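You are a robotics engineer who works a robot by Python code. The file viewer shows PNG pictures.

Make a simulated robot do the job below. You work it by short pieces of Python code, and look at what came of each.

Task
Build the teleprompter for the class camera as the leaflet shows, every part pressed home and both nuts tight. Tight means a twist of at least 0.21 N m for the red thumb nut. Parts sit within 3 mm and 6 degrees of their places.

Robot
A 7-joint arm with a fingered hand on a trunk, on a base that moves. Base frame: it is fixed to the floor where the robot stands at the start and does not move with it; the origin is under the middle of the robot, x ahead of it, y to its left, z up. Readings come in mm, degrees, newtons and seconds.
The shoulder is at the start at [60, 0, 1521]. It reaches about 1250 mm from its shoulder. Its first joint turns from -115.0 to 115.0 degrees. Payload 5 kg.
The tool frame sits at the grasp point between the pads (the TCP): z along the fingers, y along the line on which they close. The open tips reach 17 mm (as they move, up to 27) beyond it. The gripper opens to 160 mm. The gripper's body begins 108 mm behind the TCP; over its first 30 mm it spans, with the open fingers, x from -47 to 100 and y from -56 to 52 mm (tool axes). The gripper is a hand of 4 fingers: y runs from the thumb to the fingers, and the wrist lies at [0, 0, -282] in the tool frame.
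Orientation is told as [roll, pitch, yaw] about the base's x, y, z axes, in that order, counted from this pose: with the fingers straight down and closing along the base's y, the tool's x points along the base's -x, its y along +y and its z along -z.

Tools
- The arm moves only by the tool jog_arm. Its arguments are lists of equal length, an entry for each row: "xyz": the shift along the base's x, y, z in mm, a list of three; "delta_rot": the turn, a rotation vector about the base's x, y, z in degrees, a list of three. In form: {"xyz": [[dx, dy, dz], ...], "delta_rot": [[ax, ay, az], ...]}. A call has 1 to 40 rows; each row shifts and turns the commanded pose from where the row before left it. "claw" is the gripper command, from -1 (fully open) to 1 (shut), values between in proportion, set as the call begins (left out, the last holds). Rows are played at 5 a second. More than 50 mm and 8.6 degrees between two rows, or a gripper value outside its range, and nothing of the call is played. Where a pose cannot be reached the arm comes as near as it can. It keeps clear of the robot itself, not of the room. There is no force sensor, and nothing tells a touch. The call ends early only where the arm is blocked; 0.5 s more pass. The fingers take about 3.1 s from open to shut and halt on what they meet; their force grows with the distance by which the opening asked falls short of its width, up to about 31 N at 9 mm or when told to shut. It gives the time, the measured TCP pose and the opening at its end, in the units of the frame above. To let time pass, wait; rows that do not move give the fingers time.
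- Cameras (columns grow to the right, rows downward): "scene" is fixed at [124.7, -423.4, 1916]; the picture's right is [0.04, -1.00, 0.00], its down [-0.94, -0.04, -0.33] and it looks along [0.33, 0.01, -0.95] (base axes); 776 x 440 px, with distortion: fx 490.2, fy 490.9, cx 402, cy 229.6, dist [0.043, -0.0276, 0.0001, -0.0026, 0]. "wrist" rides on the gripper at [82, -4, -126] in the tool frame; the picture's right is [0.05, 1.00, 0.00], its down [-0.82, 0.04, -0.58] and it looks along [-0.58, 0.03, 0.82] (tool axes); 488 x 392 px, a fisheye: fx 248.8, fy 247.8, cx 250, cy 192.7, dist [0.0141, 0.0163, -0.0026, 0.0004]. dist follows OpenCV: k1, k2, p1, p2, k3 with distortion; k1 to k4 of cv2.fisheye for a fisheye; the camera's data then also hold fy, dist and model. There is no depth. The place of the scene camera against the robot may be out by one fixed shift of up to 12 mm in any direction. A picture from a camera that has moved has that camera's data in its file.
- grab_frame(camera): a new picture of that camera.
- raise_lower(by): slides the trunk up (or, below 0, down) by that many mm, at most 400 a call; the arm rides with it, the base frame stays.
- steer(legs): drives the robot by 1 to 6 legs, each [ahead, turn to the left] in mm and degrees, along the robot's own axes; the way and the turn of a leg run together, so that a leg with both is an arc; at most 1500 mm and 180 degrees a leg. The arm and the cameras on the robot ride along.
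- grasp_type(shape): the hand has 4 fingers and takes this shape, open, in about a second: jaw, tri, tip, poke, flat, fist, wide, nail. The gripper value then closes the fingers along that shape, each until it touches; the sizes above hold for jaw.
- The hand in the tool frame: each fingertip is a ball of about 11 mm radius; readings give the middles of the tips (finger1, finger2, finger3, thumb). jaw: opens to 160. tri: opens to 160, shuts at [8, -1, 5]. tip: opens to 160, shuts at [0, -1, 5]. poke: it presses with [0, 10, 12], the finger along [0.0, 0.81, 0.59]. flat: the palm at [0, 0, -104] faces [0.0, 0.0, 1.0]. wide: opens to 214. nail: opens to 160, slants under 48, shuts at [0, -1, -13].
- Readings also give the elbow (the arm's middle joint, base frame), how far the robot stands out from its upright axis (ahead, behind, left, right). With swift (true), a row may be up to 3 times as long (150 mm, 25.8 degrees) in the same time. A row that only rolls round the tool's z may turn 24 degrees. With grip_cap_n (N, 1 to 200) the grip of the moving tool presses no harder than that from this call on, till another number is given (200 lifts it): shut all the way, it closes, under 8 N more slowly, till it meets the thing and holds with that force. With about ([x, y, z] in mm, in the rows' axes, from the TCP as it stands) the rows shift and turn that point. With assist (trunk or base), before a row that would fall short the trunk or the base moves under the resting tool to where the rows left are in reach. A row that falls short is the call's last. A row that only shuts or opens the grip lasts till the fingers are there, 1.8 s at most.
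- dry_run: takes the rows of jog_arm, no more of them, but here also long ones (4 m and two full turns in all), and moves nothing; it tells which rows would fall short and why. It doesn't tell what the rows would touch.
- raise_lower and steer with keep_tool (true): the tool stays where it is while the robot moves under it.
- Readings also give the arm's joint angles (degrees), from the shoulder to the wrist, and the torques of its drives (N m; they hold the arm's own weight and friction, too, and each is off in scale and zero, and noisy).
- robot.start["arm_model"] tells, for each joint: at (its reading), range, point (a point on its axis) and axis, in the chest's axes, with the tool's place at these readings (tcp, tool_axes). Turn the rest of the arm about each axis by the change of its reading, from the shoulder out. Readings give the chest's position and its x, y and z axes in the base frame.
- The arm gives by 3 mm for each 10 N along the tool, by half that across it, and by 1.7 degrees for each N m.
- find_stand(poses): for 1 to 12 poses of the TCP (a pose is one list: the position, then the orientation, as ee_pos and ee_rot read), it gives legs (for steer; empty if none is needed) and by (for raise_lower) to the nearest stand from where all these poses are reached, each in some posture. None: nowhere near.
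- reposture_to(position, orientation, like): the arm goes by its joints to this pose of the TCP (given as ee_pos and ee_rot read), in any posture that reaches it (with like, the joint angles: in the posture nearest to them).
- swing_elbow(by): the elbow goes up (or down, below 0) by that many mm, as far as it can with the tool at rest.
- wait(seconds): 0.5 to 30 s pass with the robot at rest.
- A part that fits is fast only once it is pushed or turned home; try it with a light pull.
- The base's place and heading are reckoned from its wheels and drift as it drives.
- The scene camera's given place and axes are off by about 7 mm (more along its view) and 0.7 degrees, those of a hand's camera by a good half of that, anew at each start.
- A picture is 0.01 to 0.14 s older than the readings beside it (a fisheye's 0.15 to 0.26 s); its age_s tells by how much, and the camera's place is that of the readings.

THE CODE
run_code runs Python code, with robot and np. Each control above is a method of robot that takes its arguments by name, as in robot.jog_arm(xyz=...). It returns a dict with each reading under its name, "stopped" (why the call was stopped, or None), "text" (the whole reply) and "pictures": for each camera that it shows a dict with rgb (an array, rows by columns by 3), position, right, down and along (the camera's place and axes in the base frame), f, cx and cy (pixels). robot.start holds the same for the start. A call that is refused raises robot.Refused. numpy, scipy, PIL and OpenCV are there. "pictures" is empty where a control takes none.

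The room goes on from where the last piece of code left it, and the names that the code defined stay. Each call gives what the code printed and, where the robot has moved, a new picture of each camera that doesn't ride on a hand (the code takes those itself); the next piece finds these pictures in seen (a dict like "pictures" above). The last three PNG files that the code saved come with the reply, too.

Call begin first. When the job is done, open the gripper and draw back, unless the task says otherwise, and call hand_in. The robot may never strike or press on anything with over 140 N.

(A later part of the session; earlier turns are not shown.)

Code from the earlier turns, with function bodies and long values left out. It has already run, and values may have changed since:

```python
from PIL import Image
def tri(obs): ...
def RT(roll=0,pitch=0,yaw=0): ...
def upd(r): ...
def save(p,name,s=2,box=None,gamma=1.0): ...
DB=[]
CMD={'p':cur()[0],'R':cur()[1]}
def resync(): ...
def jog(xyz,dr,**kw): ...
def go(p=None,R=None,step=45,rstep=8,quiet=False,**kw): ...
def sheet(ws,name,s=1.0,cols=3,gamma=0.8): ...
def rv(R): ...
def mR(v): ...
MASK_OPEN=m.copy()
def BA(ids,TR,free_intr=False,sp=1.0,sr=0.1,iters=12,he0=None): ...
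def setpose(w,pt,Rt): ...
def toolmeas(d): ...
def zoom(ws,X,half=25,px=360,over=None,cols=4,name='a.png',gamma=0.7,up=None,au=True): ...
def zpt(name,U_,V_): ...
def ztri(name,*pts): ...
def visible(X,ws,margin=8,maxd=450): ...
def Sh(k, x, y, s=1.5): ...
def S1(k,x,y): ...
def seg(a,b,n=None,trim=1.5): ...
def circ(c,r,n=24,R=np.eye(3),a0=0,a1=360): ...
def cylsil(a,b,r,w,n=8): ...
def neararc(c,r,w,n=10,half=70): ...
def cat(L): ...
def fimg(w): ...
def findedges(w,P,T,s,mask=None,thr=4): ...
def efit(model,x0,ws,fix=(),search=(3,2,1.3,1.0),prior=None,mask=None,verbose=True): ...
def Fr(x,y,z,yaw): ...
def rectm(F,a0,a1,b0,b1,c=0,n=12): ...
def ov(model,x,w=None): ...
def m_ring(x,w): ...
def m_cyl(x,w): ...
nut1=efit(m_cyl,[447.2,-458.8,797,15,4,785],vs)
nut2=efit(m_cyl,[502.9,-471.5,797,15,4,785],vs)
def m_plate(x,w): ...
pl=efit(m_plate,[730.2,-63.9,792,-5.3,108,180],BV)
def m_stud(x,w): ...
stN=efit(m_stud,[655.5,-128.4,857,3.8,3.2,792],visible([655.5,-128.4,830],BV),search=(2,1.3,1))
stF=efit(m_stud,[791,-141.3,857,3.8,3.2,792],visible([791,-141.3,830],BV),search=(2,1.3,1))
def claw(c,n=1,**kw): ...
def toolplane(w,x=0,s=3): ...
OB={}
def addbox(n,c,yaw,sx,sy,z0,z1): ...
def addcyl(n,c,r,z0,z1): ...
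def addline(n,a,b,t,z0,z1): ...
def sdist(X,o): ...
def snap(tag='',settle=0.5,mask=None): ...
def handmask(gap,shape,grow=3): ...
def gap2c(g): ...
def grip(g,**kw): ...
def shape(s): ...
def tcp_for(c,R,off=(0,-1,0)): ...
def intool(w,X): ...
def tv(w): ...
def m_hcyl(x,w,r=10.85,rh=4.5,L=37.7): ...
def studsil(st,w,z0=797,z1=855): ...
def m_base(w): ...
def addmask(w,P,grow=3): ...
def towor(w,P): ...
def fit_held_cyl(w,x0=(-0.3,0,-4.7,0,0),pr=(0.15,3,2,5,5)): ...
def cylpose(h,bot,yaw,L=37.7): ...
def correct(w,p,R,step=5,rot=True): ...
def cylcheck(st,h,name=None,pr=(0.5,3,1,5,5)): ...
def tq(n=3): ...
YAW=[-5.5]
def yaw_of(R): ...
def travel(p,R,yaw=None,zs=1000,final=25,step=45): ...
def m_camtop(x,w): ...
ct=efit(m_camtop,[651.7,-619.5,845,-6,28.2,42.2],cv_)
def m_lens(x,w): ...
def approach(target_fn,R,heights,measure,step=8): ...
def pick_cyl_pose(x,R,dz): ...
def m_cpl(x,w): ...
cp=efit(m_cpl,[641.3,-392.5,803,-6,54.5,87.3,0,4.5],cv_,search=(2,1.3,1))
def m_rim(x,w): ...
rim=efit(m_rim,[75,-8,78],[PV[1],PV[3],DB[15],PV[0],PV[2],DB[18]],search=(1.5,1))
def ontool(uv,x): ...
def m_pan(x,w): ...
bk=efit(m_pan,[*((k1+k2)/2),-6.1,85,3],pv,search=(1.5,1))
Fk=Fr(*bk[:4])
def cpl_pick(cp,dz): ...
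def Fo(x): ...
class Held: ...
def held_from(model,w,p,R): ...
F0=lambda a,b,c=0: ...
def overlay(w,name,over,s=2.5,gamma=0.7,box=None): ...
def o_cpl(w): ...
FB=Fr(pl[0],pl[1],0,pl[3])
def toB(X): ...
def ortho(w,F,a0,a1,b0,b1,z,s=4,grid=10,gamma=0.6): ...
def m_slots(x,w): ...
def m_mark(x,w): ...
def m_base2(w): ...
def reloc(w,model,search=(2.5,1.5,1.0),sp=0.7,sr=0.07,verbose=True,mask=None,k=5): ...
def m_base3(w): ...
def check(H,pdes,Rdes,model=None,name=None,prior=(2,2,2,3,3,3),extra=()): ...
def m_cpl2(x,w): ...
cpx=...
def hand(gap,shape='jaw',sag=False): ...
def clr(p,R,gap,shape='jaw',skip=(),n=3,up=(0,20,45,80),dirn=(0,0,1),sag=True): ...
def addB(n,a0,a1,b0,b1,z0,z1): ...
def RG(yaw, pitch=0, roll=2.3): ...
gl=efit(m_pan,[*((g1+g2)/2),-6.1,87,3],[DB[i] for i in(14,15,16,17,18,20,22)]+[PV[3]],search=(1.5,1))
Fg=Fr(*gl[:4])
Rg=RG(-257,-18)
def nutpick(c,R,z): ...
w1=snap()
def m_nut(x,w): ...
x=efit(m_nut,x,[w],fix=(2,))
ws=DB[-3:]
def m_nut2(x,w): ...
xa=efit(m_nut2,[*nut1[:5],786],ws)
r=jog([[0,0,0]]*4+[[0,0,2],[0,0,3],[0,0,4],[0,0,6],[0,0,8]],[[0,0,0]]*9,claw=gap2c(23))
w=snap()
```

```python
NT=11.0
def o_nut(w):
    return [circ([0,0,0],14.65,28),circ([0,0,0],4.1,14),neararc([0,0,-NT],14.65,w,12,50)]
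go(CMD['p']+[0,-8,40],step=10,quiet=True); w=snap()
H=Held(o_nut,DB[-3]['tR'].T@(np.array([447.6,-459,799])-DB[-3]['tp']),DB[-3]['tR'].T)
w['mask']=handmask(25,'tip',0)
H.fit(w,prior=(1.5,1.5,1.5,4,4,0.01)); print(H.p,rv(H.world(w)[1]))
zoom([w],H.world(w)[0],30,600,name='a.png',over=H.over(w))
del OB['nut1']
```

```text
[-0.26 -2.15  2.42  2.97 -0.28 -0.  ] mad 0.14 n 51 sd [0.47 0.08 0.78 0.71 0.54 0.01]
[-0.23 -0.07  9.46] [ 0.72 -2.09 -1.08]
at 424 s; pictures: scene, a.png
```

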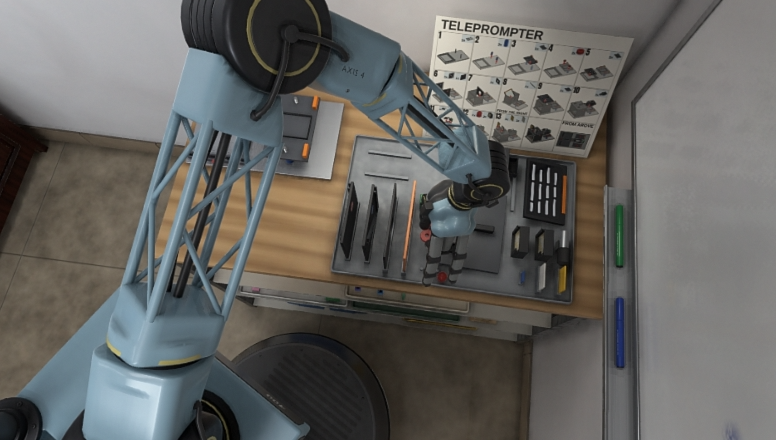

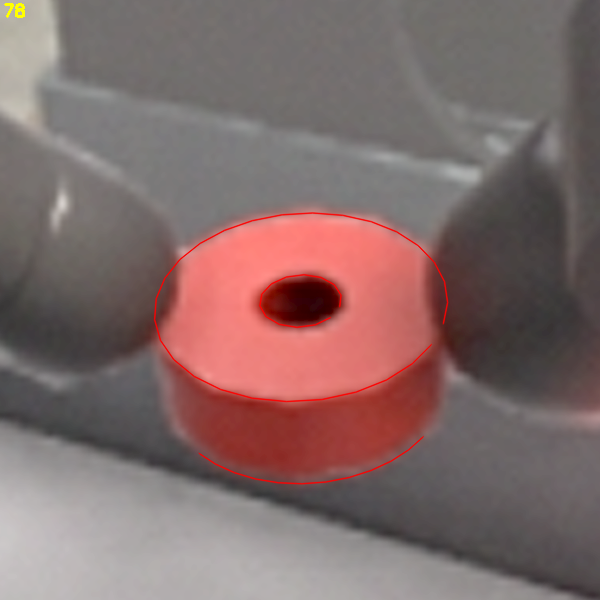

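```python
for ww in(DB[-2],DB[-1],snap(settle=1.5)):
    ww['mask']=handmask(25,'tip',0); t=tv(ww)
    x=efit(lambda x,w_:H.curves(H.p+[x[0],x[1],0],H.R,w_),[0,0],[t]); print(ww['gap'])
```

```text
[0.04 0.18] mad 0.13 n 39 sd [0.06 0.08]
25.4
[0.02 0.02] mad 0.12 n 44 sd [0.05 0.08]
25.8
[0.02 0.01] mad 0.15 n 43 sd [0.06 0.08]
25.8
at 426 s; pictures: scene
```

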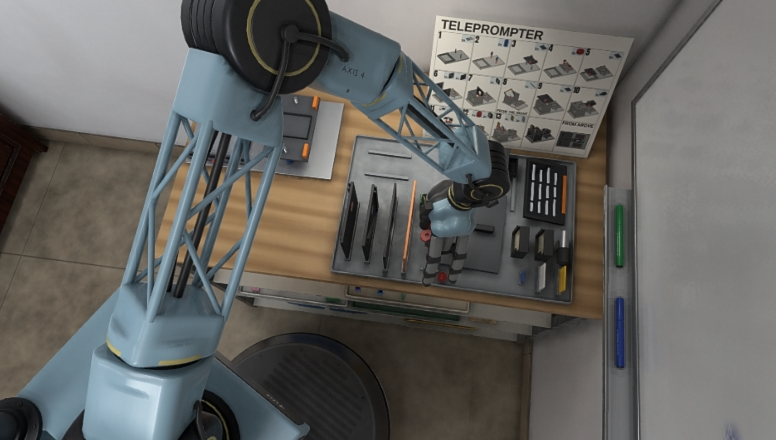

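```python
def nutpose(H,top,yaw):
    Rh=H.R@[0,0,1]                      # nut axis in the tool frame
    Rt=RT(0,0,yaw); v=Rt@Rh; ax=np.cross(v,[0,0,1]); s=np.linalg.norm(ax)
    if s>1e-9: Rt=mR(ax/s*np.degrees(np.arcsin(s)))@Rt
    return np.array(top)-Rt@H.p,Rt
def m_base4(w):
    F,R=Fo([*cpx[:2],841,0,0,cpx[5]])
    return rectm(F,-54.85,54.85,-87.9,87.9,n=24)+[seg(FB(107.3,-178,pl[2]),FB(107.3,20,pl[2]),20),seg(FB(-107,-179.1,pl[2]),FB(107,-179.1,pl[2]),20),seg(FB(-107.3,-178,pl[2]),FB(-107.3,20,pl[2]),20)]+studsil(stN,w,843,855)+studsil(stF,w,843,855)
def nutcheck(H,st,name=None,fit=True):
    w=snap(); mk=w['mask'].copy(); w['mask']=handmask(w['gap'],w['shape'],0)
    if fit: H.fit(w,prior=(0.6,0.6,0.6,2,2,0.01),search=(2,1.2,1))
    w['mask']=mk; addmask(w,H.pts(w),3); reloc(w,m_base4)
    pp,RR=H.world(w); ax=RR@[0,0,1]; b=pp-ax*NT
    print('nut bottom - stud top',b-st[:3],'tilt',np.degrees(ax[:2]),'top z %.1f'%pp[2],'H.p',H.p,'gap',w['gap'])
    if name: zoom([w],st[:3],40,600,name=name,over=H.over(w)+[l[0] for l in m_base4(w)]+[circ(st[:3],3.8)[0]])
    return w
p,R=nutpose(H,[*stF[:2],858.3+NT+25],60)
travel(p,R,yaw=60,zs=990,final=15,step=35); w=nutcheck(H,stF)
correct(w,*nutpose(H,[*stF[:2],858.3+NT+4],60)); w=nutcheck(H,stF)
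correct(w,*nutpose(H,[*stF[:2],858.3+NT+2],60)); w=nutcheck(H,stF,'a.png')
```

```text
t 438.5 pos [787.0, -146.4, 903.6] rot [5.2, -17.3, 59.1] gap 21.2 stop None q [-0.7, 63.1, 38.8, 89.2, -27.1, 37.1, -141.9] elb [431.2, -351.9, 1469.7]
[-0.16  0.39 -0.07 -1.15  2.34  0.  ] mad 0.10 n 21 sd [0.35 0.16 0.53 2.43 1.81 0.01]
reloc [ 0.27  0.14 -0.49  0.   -0.01  0.01] mad 0.13 n 152 true-cmd [-2.97 -0.9  -0.36] [-0.07  0.33 -0.03]
nut bottom - stud top [-3.75 -0.9  24.59] tilt [2.41 1.55] top z 894.1 H.p [-0.39  0.33  9.39] gap 21.2
[-0.3  -0.21 -0.25 -0.27 -3.09  0.  ] mad 0.07 n 18 sd [0.44 0.19 0.67 1.88 0.98 0.01]
reloc [ 0.8  -0.01  0.11 -0.   -0.01  0.01] mad 0.21 n 120 true-cmd [-2.42 -1.37 -0.53] [-0.28  0.32  0.23]
nut bottom - stud top [1.08 0.06 3.94] tilt [-1.29 -2.61] top z 873.4 H.p [-0.69  0.12  9.14] gap 21.2
[ 0.44  0.23 -0.03 -0.37 -5.18  0.  ] mad 0.16 n 15 sd [0.43 0.61 0.58 1.98 1.69 0.01]
reloc [ 1.11  0.07  0.07  0.   -0.01  0.01] mad 0.14 n 115 true-cmd [-2.21 -1.72  0.19] [-0.17  0.15  0.14]
nut bottom - stud top [0.29 0.33 2.48] tilt [-2.44 -4.77] top z 871.9 H.p [-0.25  0.35  9.11] gap 21.2
at 442 s; pictures: scene, a.png
```

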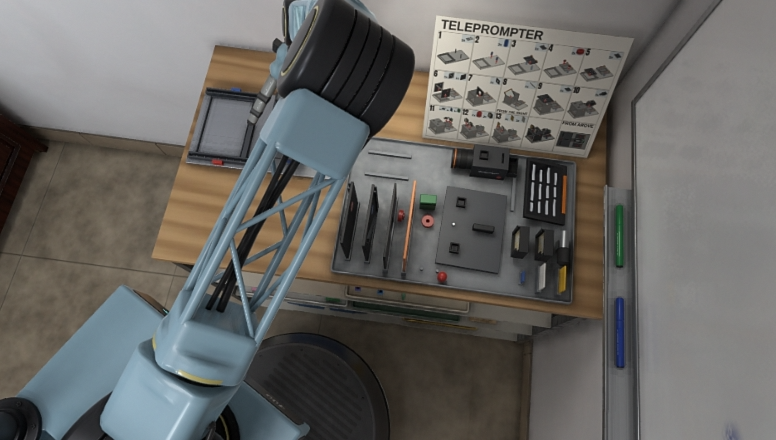

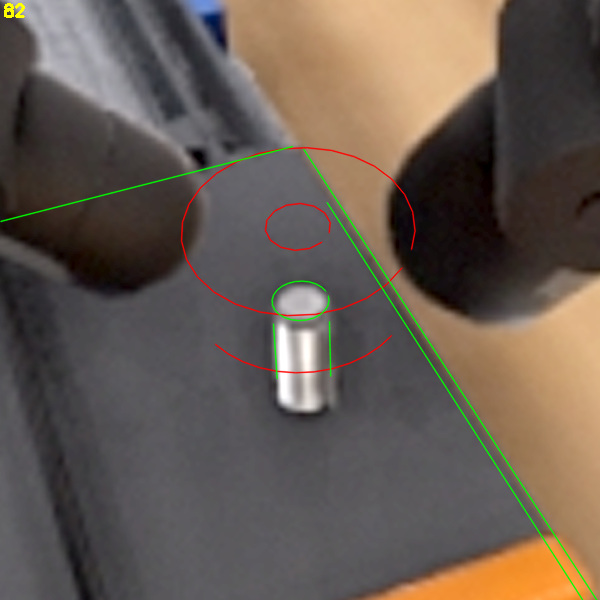

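```python
grip(120); upd(robot.wait(seconds=1))
NV=[]
for p,e,yw in [([560,-405,990],(0,25,-6),-6),([600,-412,985],(0,15,-186),-186),([660,-415,900],(0,-5,-186),-186)]:
    R=RT(*e); c=clr(p,R,120,'tip',sag=False); print(c); assert c[0][0]>8
    travel(p,R,yaw=yw,zs=985); NV.append(snap())
sheet(NV,'a.png',1.6,2,0.7)
```

```text
gap 118.2 tips [[29.9, 124.4, -14.5], [0.7, 71.3, 6.6], [-30.2, 123.9, -14.2], [-1.1, -73.5, 4.6]]
[(52.2, 'glass'), (53.9, 'blue'), (59.2, 'red')]
t 449.3 pos [558.0, -407.7, 988.0] rot [-0.1, 25.3, -6.1] gap 118.2 stop None q [-1.2, 47.4, 11.6, 95.7, -18.0, 63.3, -96.1] elb [369.5, -329.5, 1578.1]
[(66.8, 'glass'), (76.6, 'blue'), (80.8, 'bluerail')]
t 455.3 pos [599.8, -415.2, 986.2] rot [-0.1, 14.9, 174.1] gap 118.2 stop None q [-13.7, 36.4, -11.4, 117.9, 46.6, 17.8, 22.5] elb [341.1, -248.3, 1647.2]
[(55.5, 'lens'), (57.2, 'camera'), (80.5, 'leaflet')]
t 458.4 pos [658.7, -418.4, 902.3] rot [-0.1, -4.8, 174.0] gap 118.2 stop None q [-27.7, 56.0, -25.9, 93.8, 30.6, 42.3, 48.2] elb [462.1, -188.2, 1523.0]
at 459 s; pictures: scene, a.png
```

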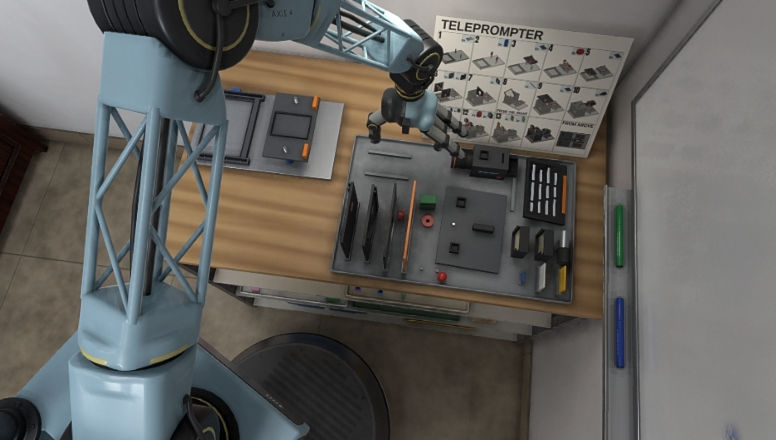

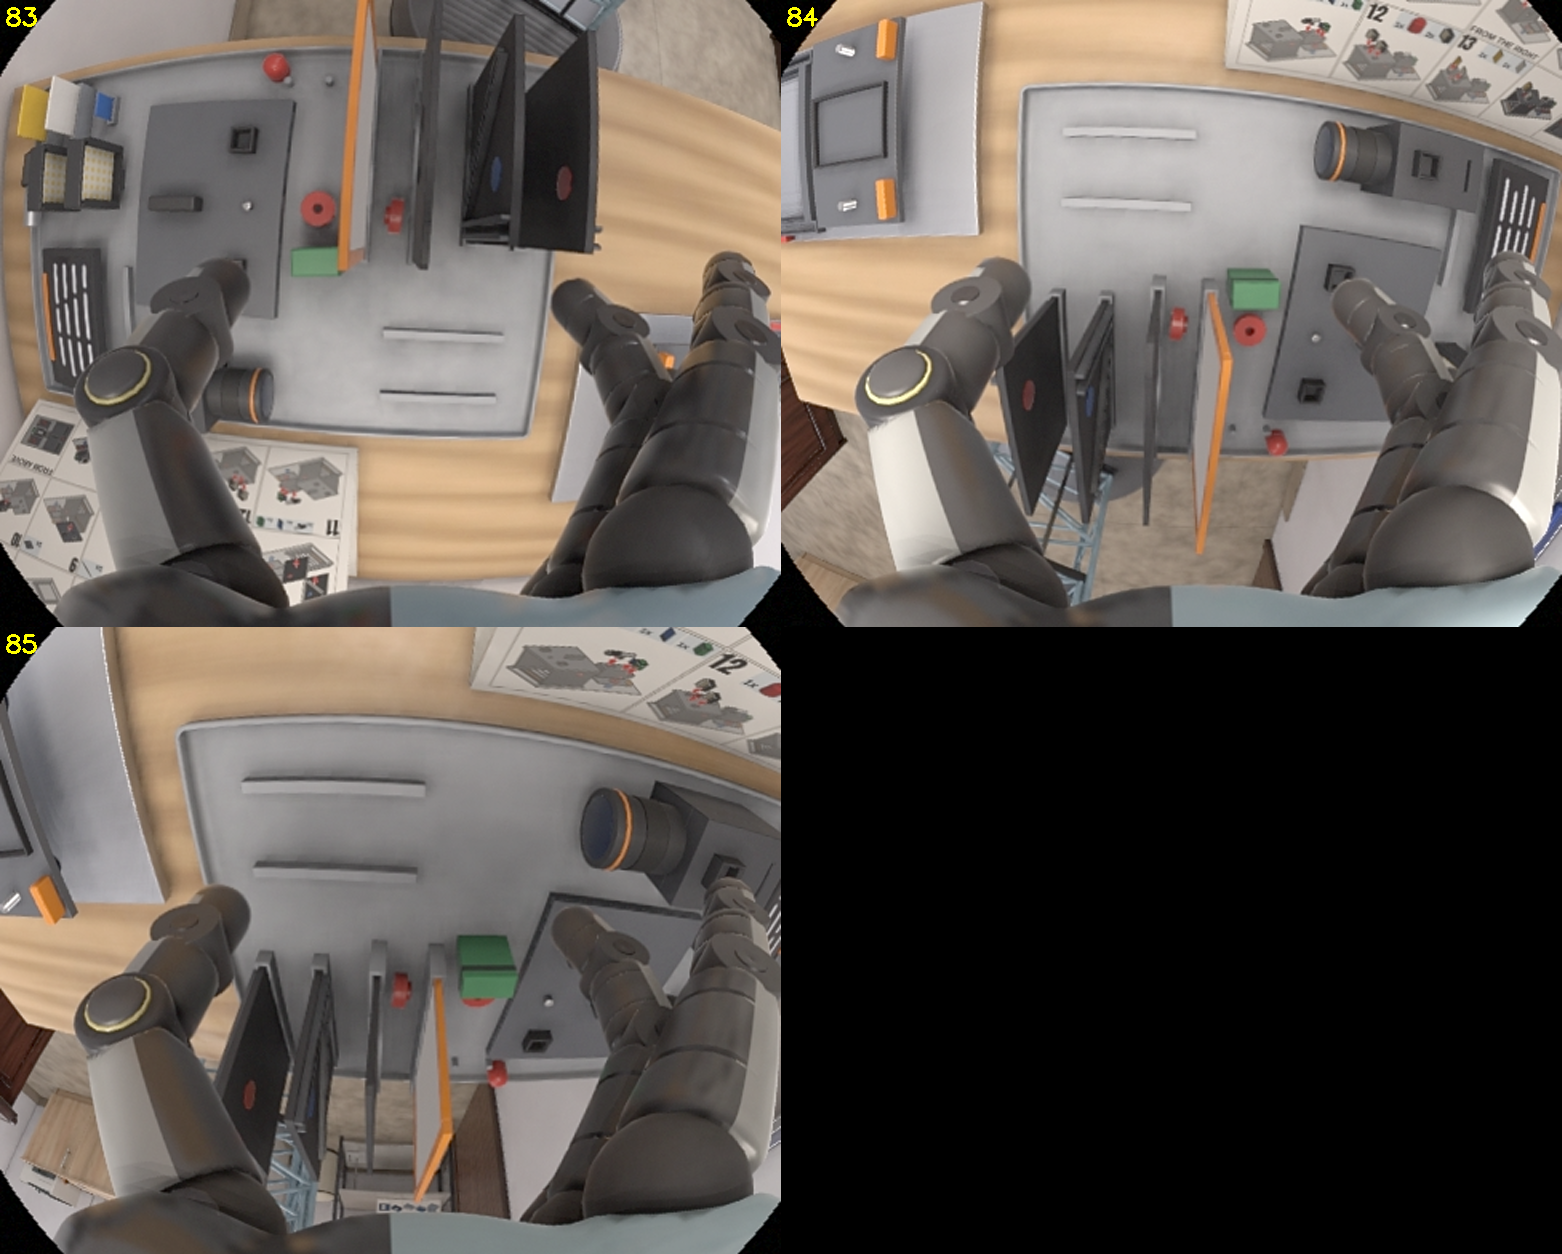

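```python
X,e=tri([(NV[0],(396/1.6,216/1.6)),(NV[1],((1179-781)/1.6,324/1.6)),(NV[2],(401/1.6,(991-627)/1.6))]); print(X,e)
NX=X
zoom(NV,X+[15,0,5],45,500,name='a.png',cols=3)
go([640,-380,1000],RT(0,0,-186),step=25)
ims=[]
for s in('wide','poke'):
    r=shape(s); r=claw(-1); r=upd(robot.wait(seconds=1.5)); print(s,r['finger_gap'],r['fingertips']); ims.append(snap())
sheet(ims,'b.png',1.6,2,0.7)
Image.fromarray(np.vstack([toolplane(ims[0]),toolplane(ims[1])])).save('c.png')
```

```text
[ 515.28 -408.15  802.64] [array([-1.9, -0.2]), array([-1.3, -0.4]), array([-0.6,  0.2])]
t 460.4 pos [636.6, -383.2, 1000.9] rot [0.1, 0.2, 173.8] gap 118.2 stop None q [-31.5, 42.9, -27.4, 104.6, 29.5, 39.7, 48.5] elb [401.9, -159.5, 1614.5]
wide 212.7 [[29.9, 118.2, -11.6], [0.7, 116.8, -10.5], [-30.8, 116.7, -11.0], [-0.1, -119.5, -17.1]]
poke 0.0 [[29.3, 14.1, -38.5], [-0.6, 14.0, -39.0], [-30.0, 13.8, -39.3], [0.3, 0.3, 4.1]]
at 468 s; pictures: scene, a.png, b.png, c.png
```

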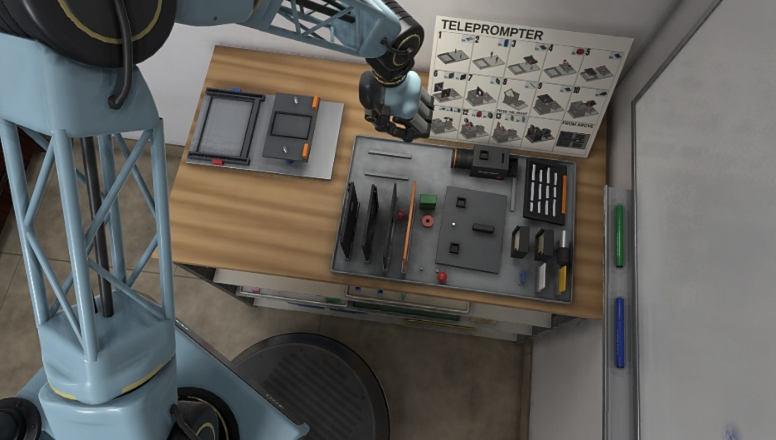

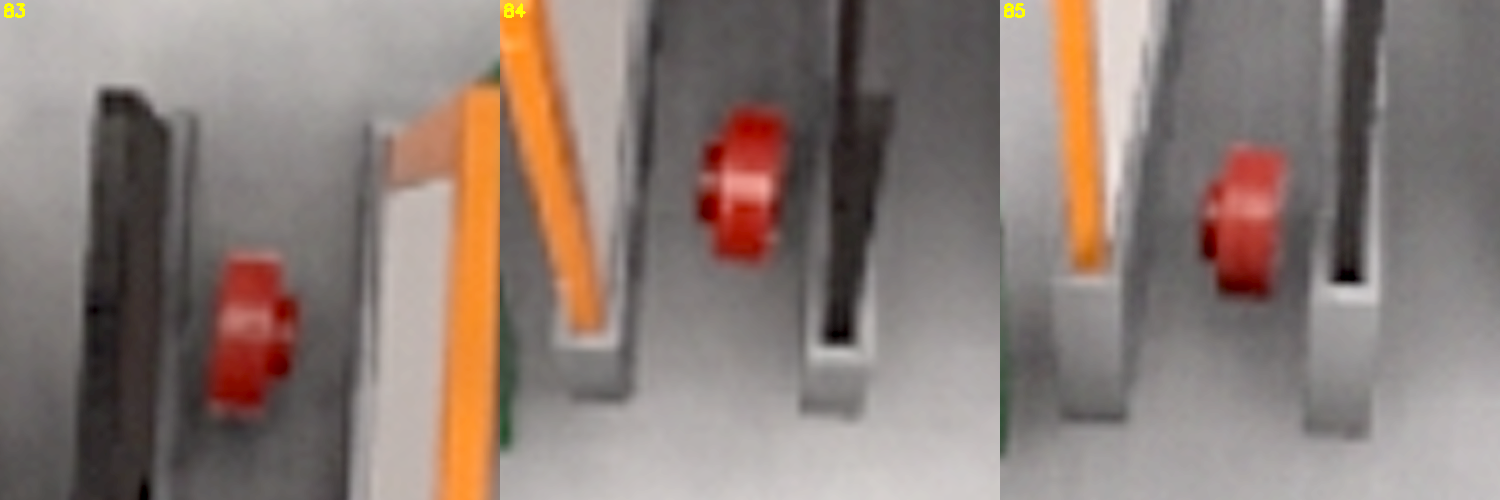

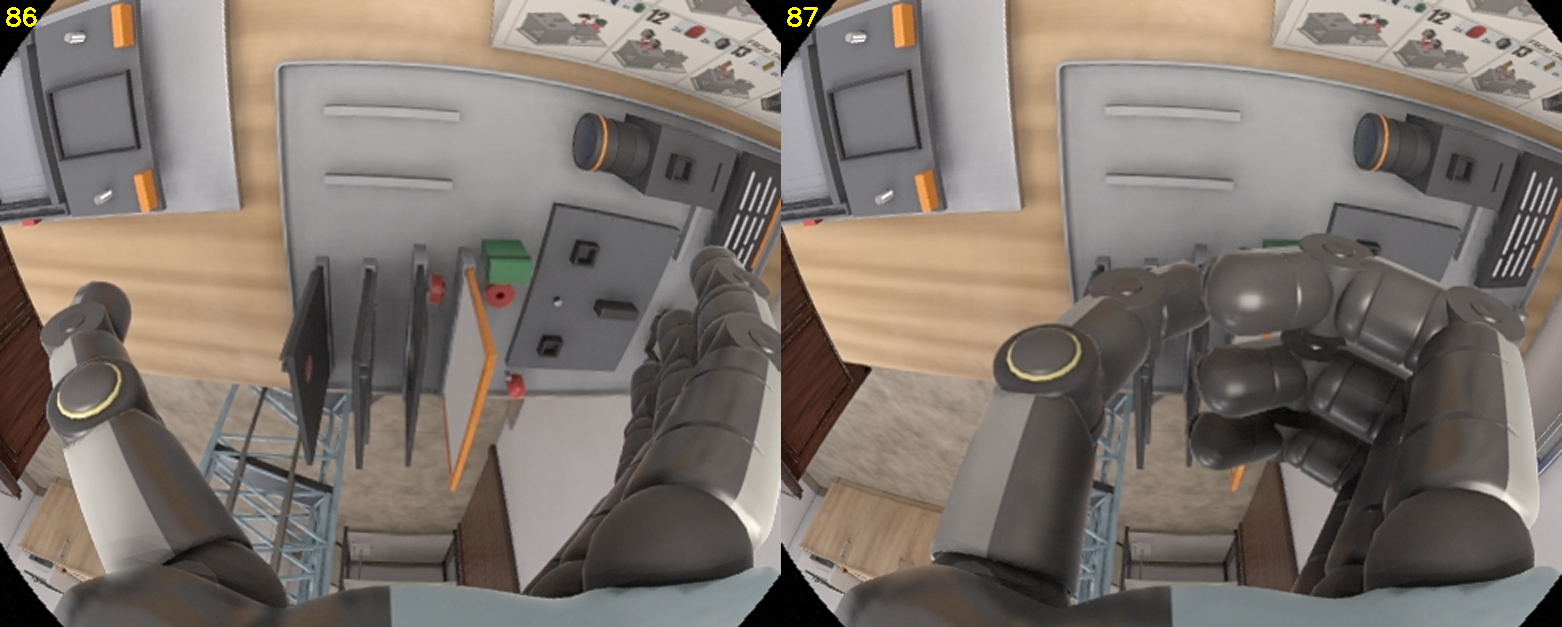

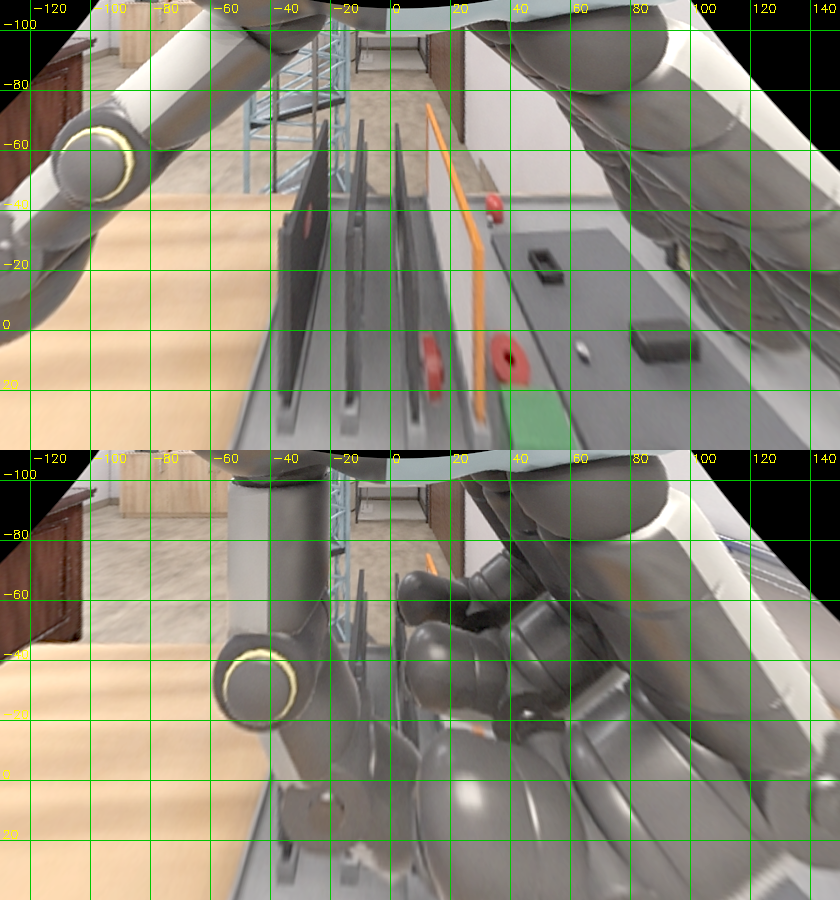

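```python
shape('wide'); WP=[]
for c in(-1,-0.9,-0.8,-0.7,-0.6,-0.5,-0.4,-0.2,0,0.2,0.4):
    claw(c); r=upd(robot.wait(seconds=0.5)); t=np.array(r['fingertips']); WP.append([c,r['finger_gap'],*t[3,1:],*t[:3,1:].mean(0)])
WP=np.array(WP); print(WP)
claw(-1); upd(robot.wait(seconds=1.5))
hv=NV+[DB[86]]
for ww in NV: ww['mask']=handmask(118,'tip')
DB[86]['mask']=np.zeros_like(MASK_OPEN)
def m_hold(F):
    return lambda x,w:[seg(F(x[0],x[2],x[1]),F(x[0],x[3],x[1]),6,1),seg(F(x[0],x[2],x[1]),F(x[0]-60,x[2],x[1]),14),seg(F(x[0],x[3],x[1]),F(x[0]-60,x[3],x[1]),14)]
hg=ztri('a.png',(585,345),(1088,276)); hk=ztri('a.png',(838,352),(1345,299))
print(ztri('a.png',(615,346),(1119,277)),ztri('a.png',(806,350),(1313,298)))
Fg=Fr(*gl[:4]); Rgl=mR([0,0,gl[3]])
for P in (hg,hk,NX,Fk(bk[4],0,0),Fg(gl[4],0,0)): print((P-gl[:3])@Rgl+[0,0,gl[2]])
```

```text
[[  -1.    214.1  -120.1   -16.    118.37  -11.37]
 [  -0.9   203.   -115.1   -10.7   112.03   -8.4 ]
 [  -0.8   192.3  -109.1    -7.7   106.97   -4.13]
 [  -0.7   184.7  -103.3    -3.1   101.33   -0.23]
 [  -0.6   168.1   -98.9     0.7    97.07    3.03]
 [  -0.5   161.1   -93.2     3.4    91.37    6.07]
 [  -0.4   151.    -88.6     3.6    85.23    6.97]
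 [  -0.2   127.6   -76.7     4.     75.1     5.97]
 [   0.    105.9   -67.4     3.8    63.93    6.03]
 [   0.2    86.    -56.5     3.6    53.2     5.8 ]
 [   0.4    63.9   -44.7     3.7    42.1     5.77]]
[ 551.68 -436.58  822.91] res 0.4
[ 553.35 -394.01  817.67] res 0.3
[ 552.1  -431.54  822.92] res 0.5
[ 552.66 -399.36  817.41] res 0.3
[ 552.1  -431.54  822.92] [ 552.66 -399.36  817.41]
[ 91.53   0.04 822.91]
[ 88.51  42.54 817.67]
[ 52.23  24.3  802.64]
[ 83.38  43.19 910.68]
[ 87.29  -0.   935.03]
at 491 s; pictures: scene
```

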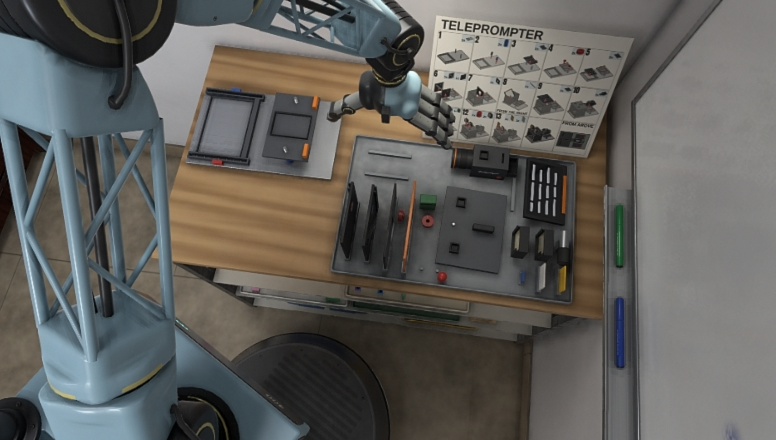

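```python
Rr=RG(gl[3]-90,0,3.0)
def rake(u,z,c=-1,v=21.5):
    ty,tz=np.interp(c,WP[:,0],WP[:,2]),np.interp(c,WP[:,0],WP[:,3])
    X=Fg(u,v,0); X[2]=z; return X-Rr@[0,ty,tz]
def m_tray(w): return m_pan(gl,w)+m_pan(bk,w)+m_camtop(ct,w)+m_rim(rim,w)
Fcp0=Fr(*cp[:4])
def m_rim(x,w): return [seg(Fcp0(x[0],-40,x[1]),Fcp0(x[0],90,x[1]),20),seg(Fcp0(x[2],-40,x[1]),Fcp0(x[2],90,x[1]),20)]
travel(rake(40,955),Rr,yaw=-96.3,zs=1000,final=15); w=snap(mask=np.zeros_like(MASK_OPEN)); print(w['tp']-rake(40,955))
correct(w,rake(40,915),Rr,step=6); w=snap(mask=np.zeros_like(MASK_OPEN)); print((w['tp']-rake(40,915))@Rgl,w['tips'])
overlay(w,'a.png',[l[0] for l in m_tray(w)])
```

```text
t 495.2 pos [623.8, -426.2, 946.7] rot [2.8, 0.1, -96.5] gap 214.1 stop None q [-9.4, 44.0, -3.5, 105.2, 7.5, 28.5, -28.1] elb [376.7, -285.4, 1604.7]
[ 0.17 -3.57  1.32]
[-0.34  0.06 -1.43] [[  30.1  118.7  -11.5]
 [  -0.1  118.4  -10.6]
 [ -29.9  118.2  -11.6]
 [  -0.1 -119.   -16.4]]
at 498 s; pictures: scene, a.png
```

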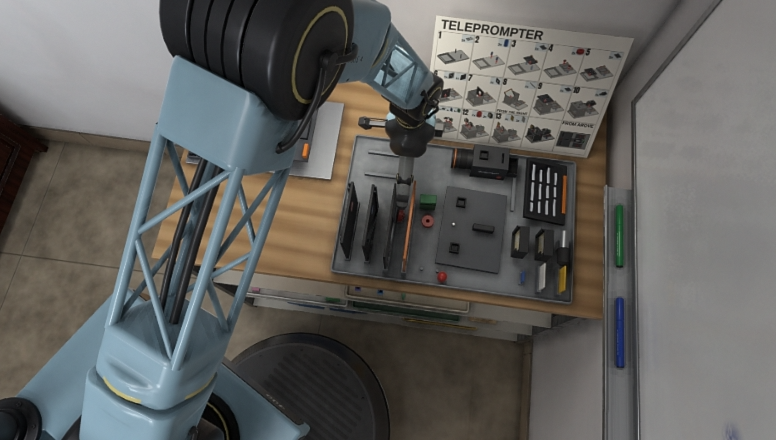

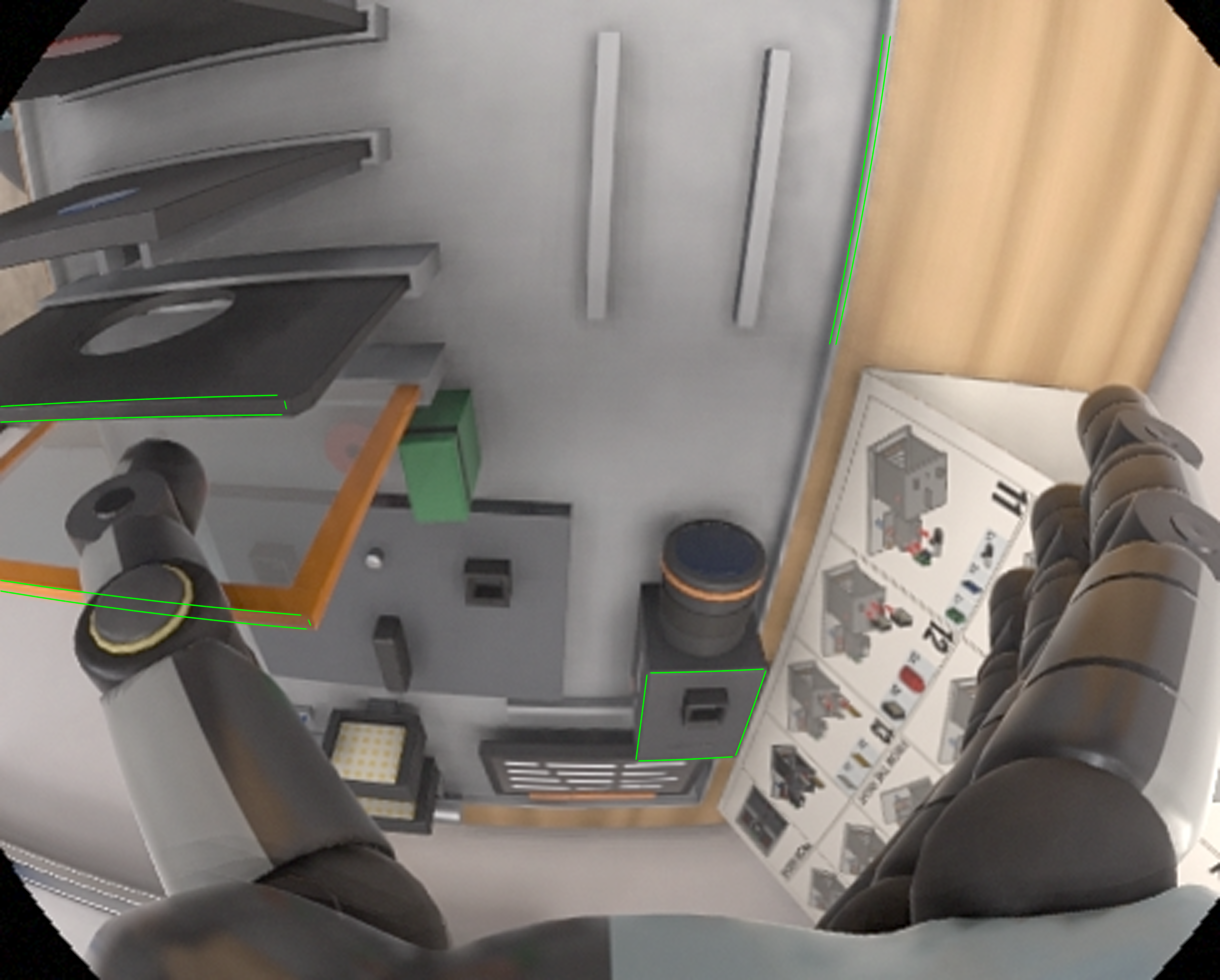

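```python
ZM_=np.zeros_like(MASK_OPEN)
off=w['cmd_p']-w['tp']
for u,z in[(38,885),(37,860),(36,842),(29,835),(29,822),(29,811)]:
    go(rake(u,z)+off,step=4,quiet=True); w=snap(mask=ZM_); e=(w['tp']-rake(u,z))@Rgl; print(u,z,e,w['tips'][3],w['tq'][:4])
    if np.abs(e).max()>2.5: break
overlay(w,'a.png',[l[0] for l in m_tray(w)])
```

```text
38 885 [-1.62  0.47  1.05] [  -0.1 -119.   -16.4] [  0.44 -42.28  -1.52 -10.19]
37 860 [-1.66  0.71  0.48] [  -0.1 -119.   -16.4] [  0.04 -41.87  -1.06 -10.12]
36 842 [-1.59  0.3  -0.34] [  -0.1 -119.   -16.4] [ -0.09 -43.79  -0.14  -9.84]
29 835 [-0.91  0.09  0.24] [  -0.1 -119.   -16.4] [  0.09 -43.86   0.75  -9.81]
29 822 [-1.17  1.59  0.75] [  -0.1 -119.   -16.4] [ -0.08 -43.36  -2.11  -9.98]
29 811 [-3.17  0.44  0.16] [  -0.4 -120.3  -16.5] [  1.48 -42.96   0.13  -9.45]
at 509 s; pictures: scene, a.png
```

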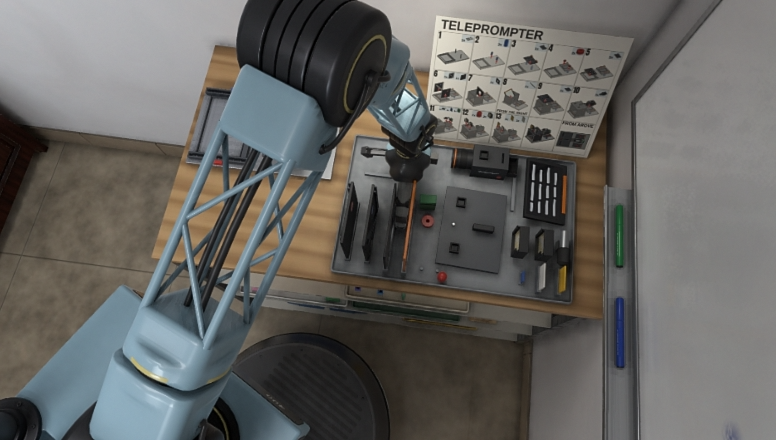

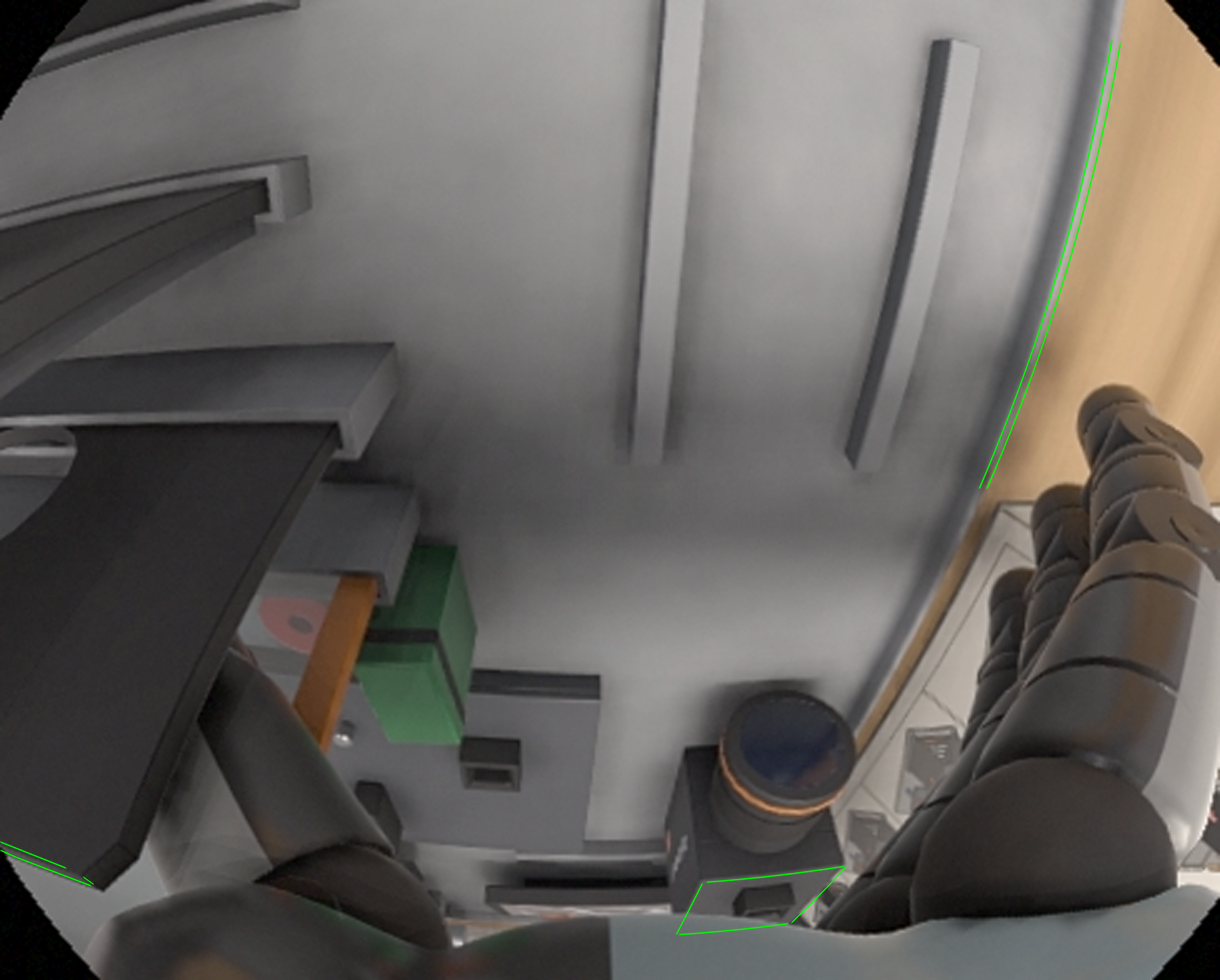

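```python
for c in(-0.9,-0.8,-0.7,-0.6,-0.5,-0.4,-0.3):
    ty=np.interp(c,WP[:,0],WP[:,2]); u=30+(ty+120.1)
    tgt=rake(u,810,c)+off; d=tgt-CMD['p']
    r=jog([d,[0,0,0]],[[0,0,0]]*2,claw=float(c)); e=(np.array(r['ee_pos'])-tgt+off)@Rgl; print(c,round(u),e,r['fingertips'][3],round(ty,1))
    if r['stopped'] or np.abs(e).max()>5: break
w=snap(mask=ZM_); save(w,'a.png',2,gamma=0.7)
```

```text
-0.9 35 [-1.36  0.9  -0.04] [0.0, -116.6, -13.1] -115.1
-0.8 41 [-1.49  0.66  0.48] [0.4, -112.2, -11.5] -109.1
-0.7 47 [-0.45  0.65  0.19] [-0.4, -110.8, -9.3] -103.3
-0.6 51 [-0.36  0.64  0.62] [-0.5, -102.6, -3.4] -98.9
-0.5 57 [-0.28  1.14  0.63] [0.1, -101.6, -1.4] -93.2
-0.4 62 [0.03 1.17 0.77] [-0.5, -81.1, 6.3] -88.6
-0.3 67 [0.03 1.17 0.78] [-0.5, -82.8, 4.7] -82.6
at 518 s; pictures: scene, a.png
```

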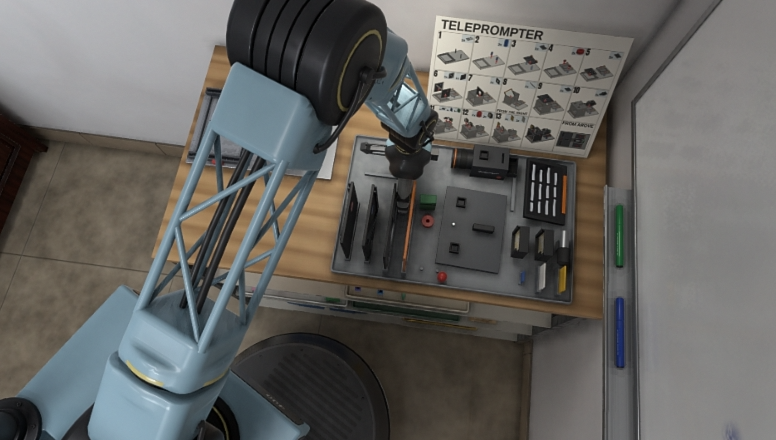

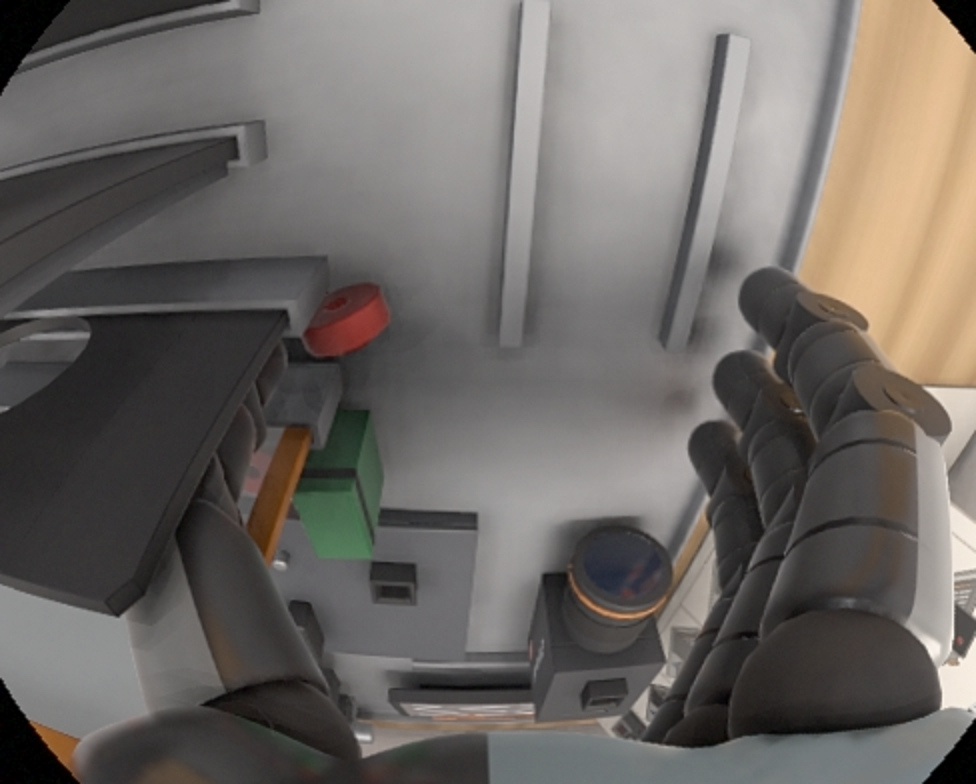

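```python
for c in(-0.2,-0.1,0,0.1):
    r=jog([[0,0,0],[0,0,0]],[[0,0,0]]*2,claw=float(c)); print(c,r['fingertips'][3])
w=snap(mask=ZM_); save(w,'a.png',2,gamma=0.7)
```

```text
-0.2 [0.3, -76.1, 4.9]
-0.1 [0.3, -70.3, 4.4]
0 [-0.5, -65.9, 5.3]
0.1 [0.1, -60.5, 3.5]
at 524 s; pictures: scene, a.png
```

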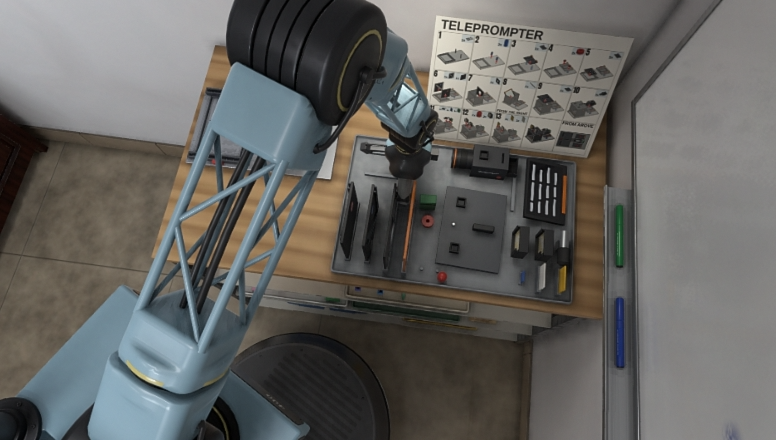

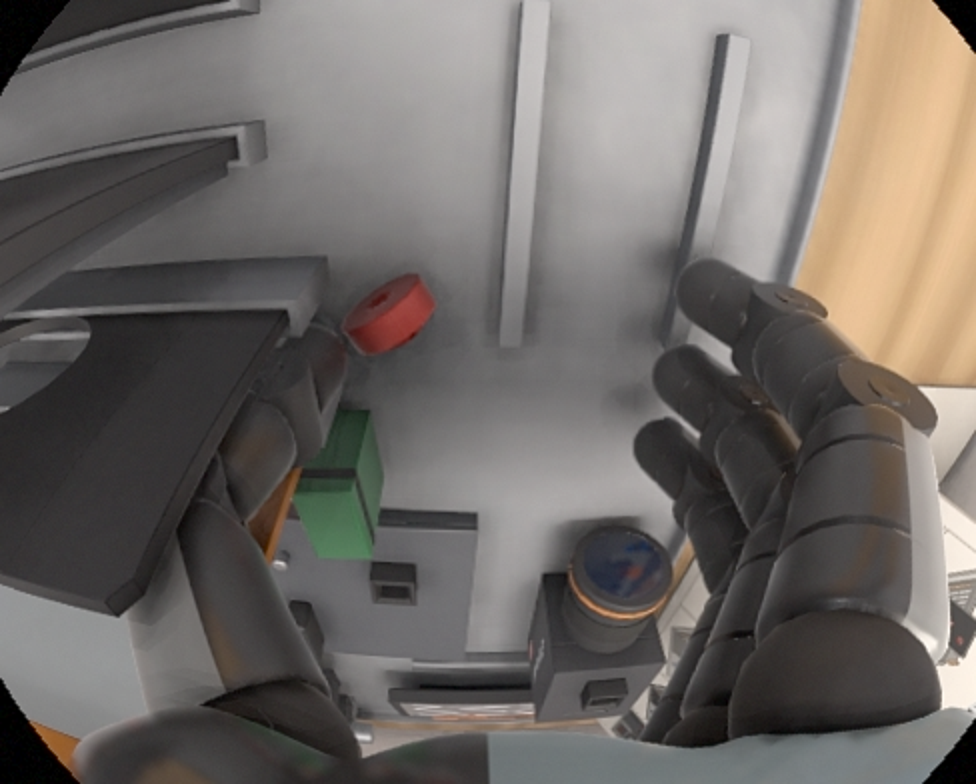

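```python
go(CMD['p']+[0,0,30],step=5,quiet=True); go(CMD['p']+Rgl@[15,0,40],step=8,quiet=True); go(CMD['p']+Rgl@[10,0,40],step=10,quiet=True)
wa=snap(); shape('tip'); claw(-0.2); upd(robot.wait(seconds=1))
NV=[wa]
for p,e,yw in [([640,-380,900],(0,5,-150),-150),([640,-420,920],(0,10,-186),-186)]:
    R=RT(*e); c=clr(p,R,96,'tip',sag=False); print(c); assert c[0][0]>8
    go(p,R,step=20); YAW[0]=yw; NV.append(snap())
Xn=Fg(116,25,0); Xn[2]=800
zoom(NV,Xn,45,500,name='a.png',cols=3)
```

```text
[(47.8, 'red'), (50.4, 'redrail'), (51.6, 'leaflet')]
t 534.8 pos [638.2, -382.4, 900.5] rot [0.0, 4.9, -150.1] gap 96.6 stop None q [-18.1, 48.7, -11.4, 105.4, 29.1, 26.4, 9.7] elb [421.3, -244.1, 1570.6]
[(66.4, 'glass'), (75.1, 'lens'), (76.6, 'camera')]
t 536.8 pos [637.7, -424.9, 921.0] rot [0.0, 9.9, 174.1] gap 96.6 stop None q [-18.7, 46.7, -15.8, 108.0, 42.6, 22.4, 30.6] elb [411.6, -239.6, 1585.6]
at 537 s; pictures: scene, a.png
```

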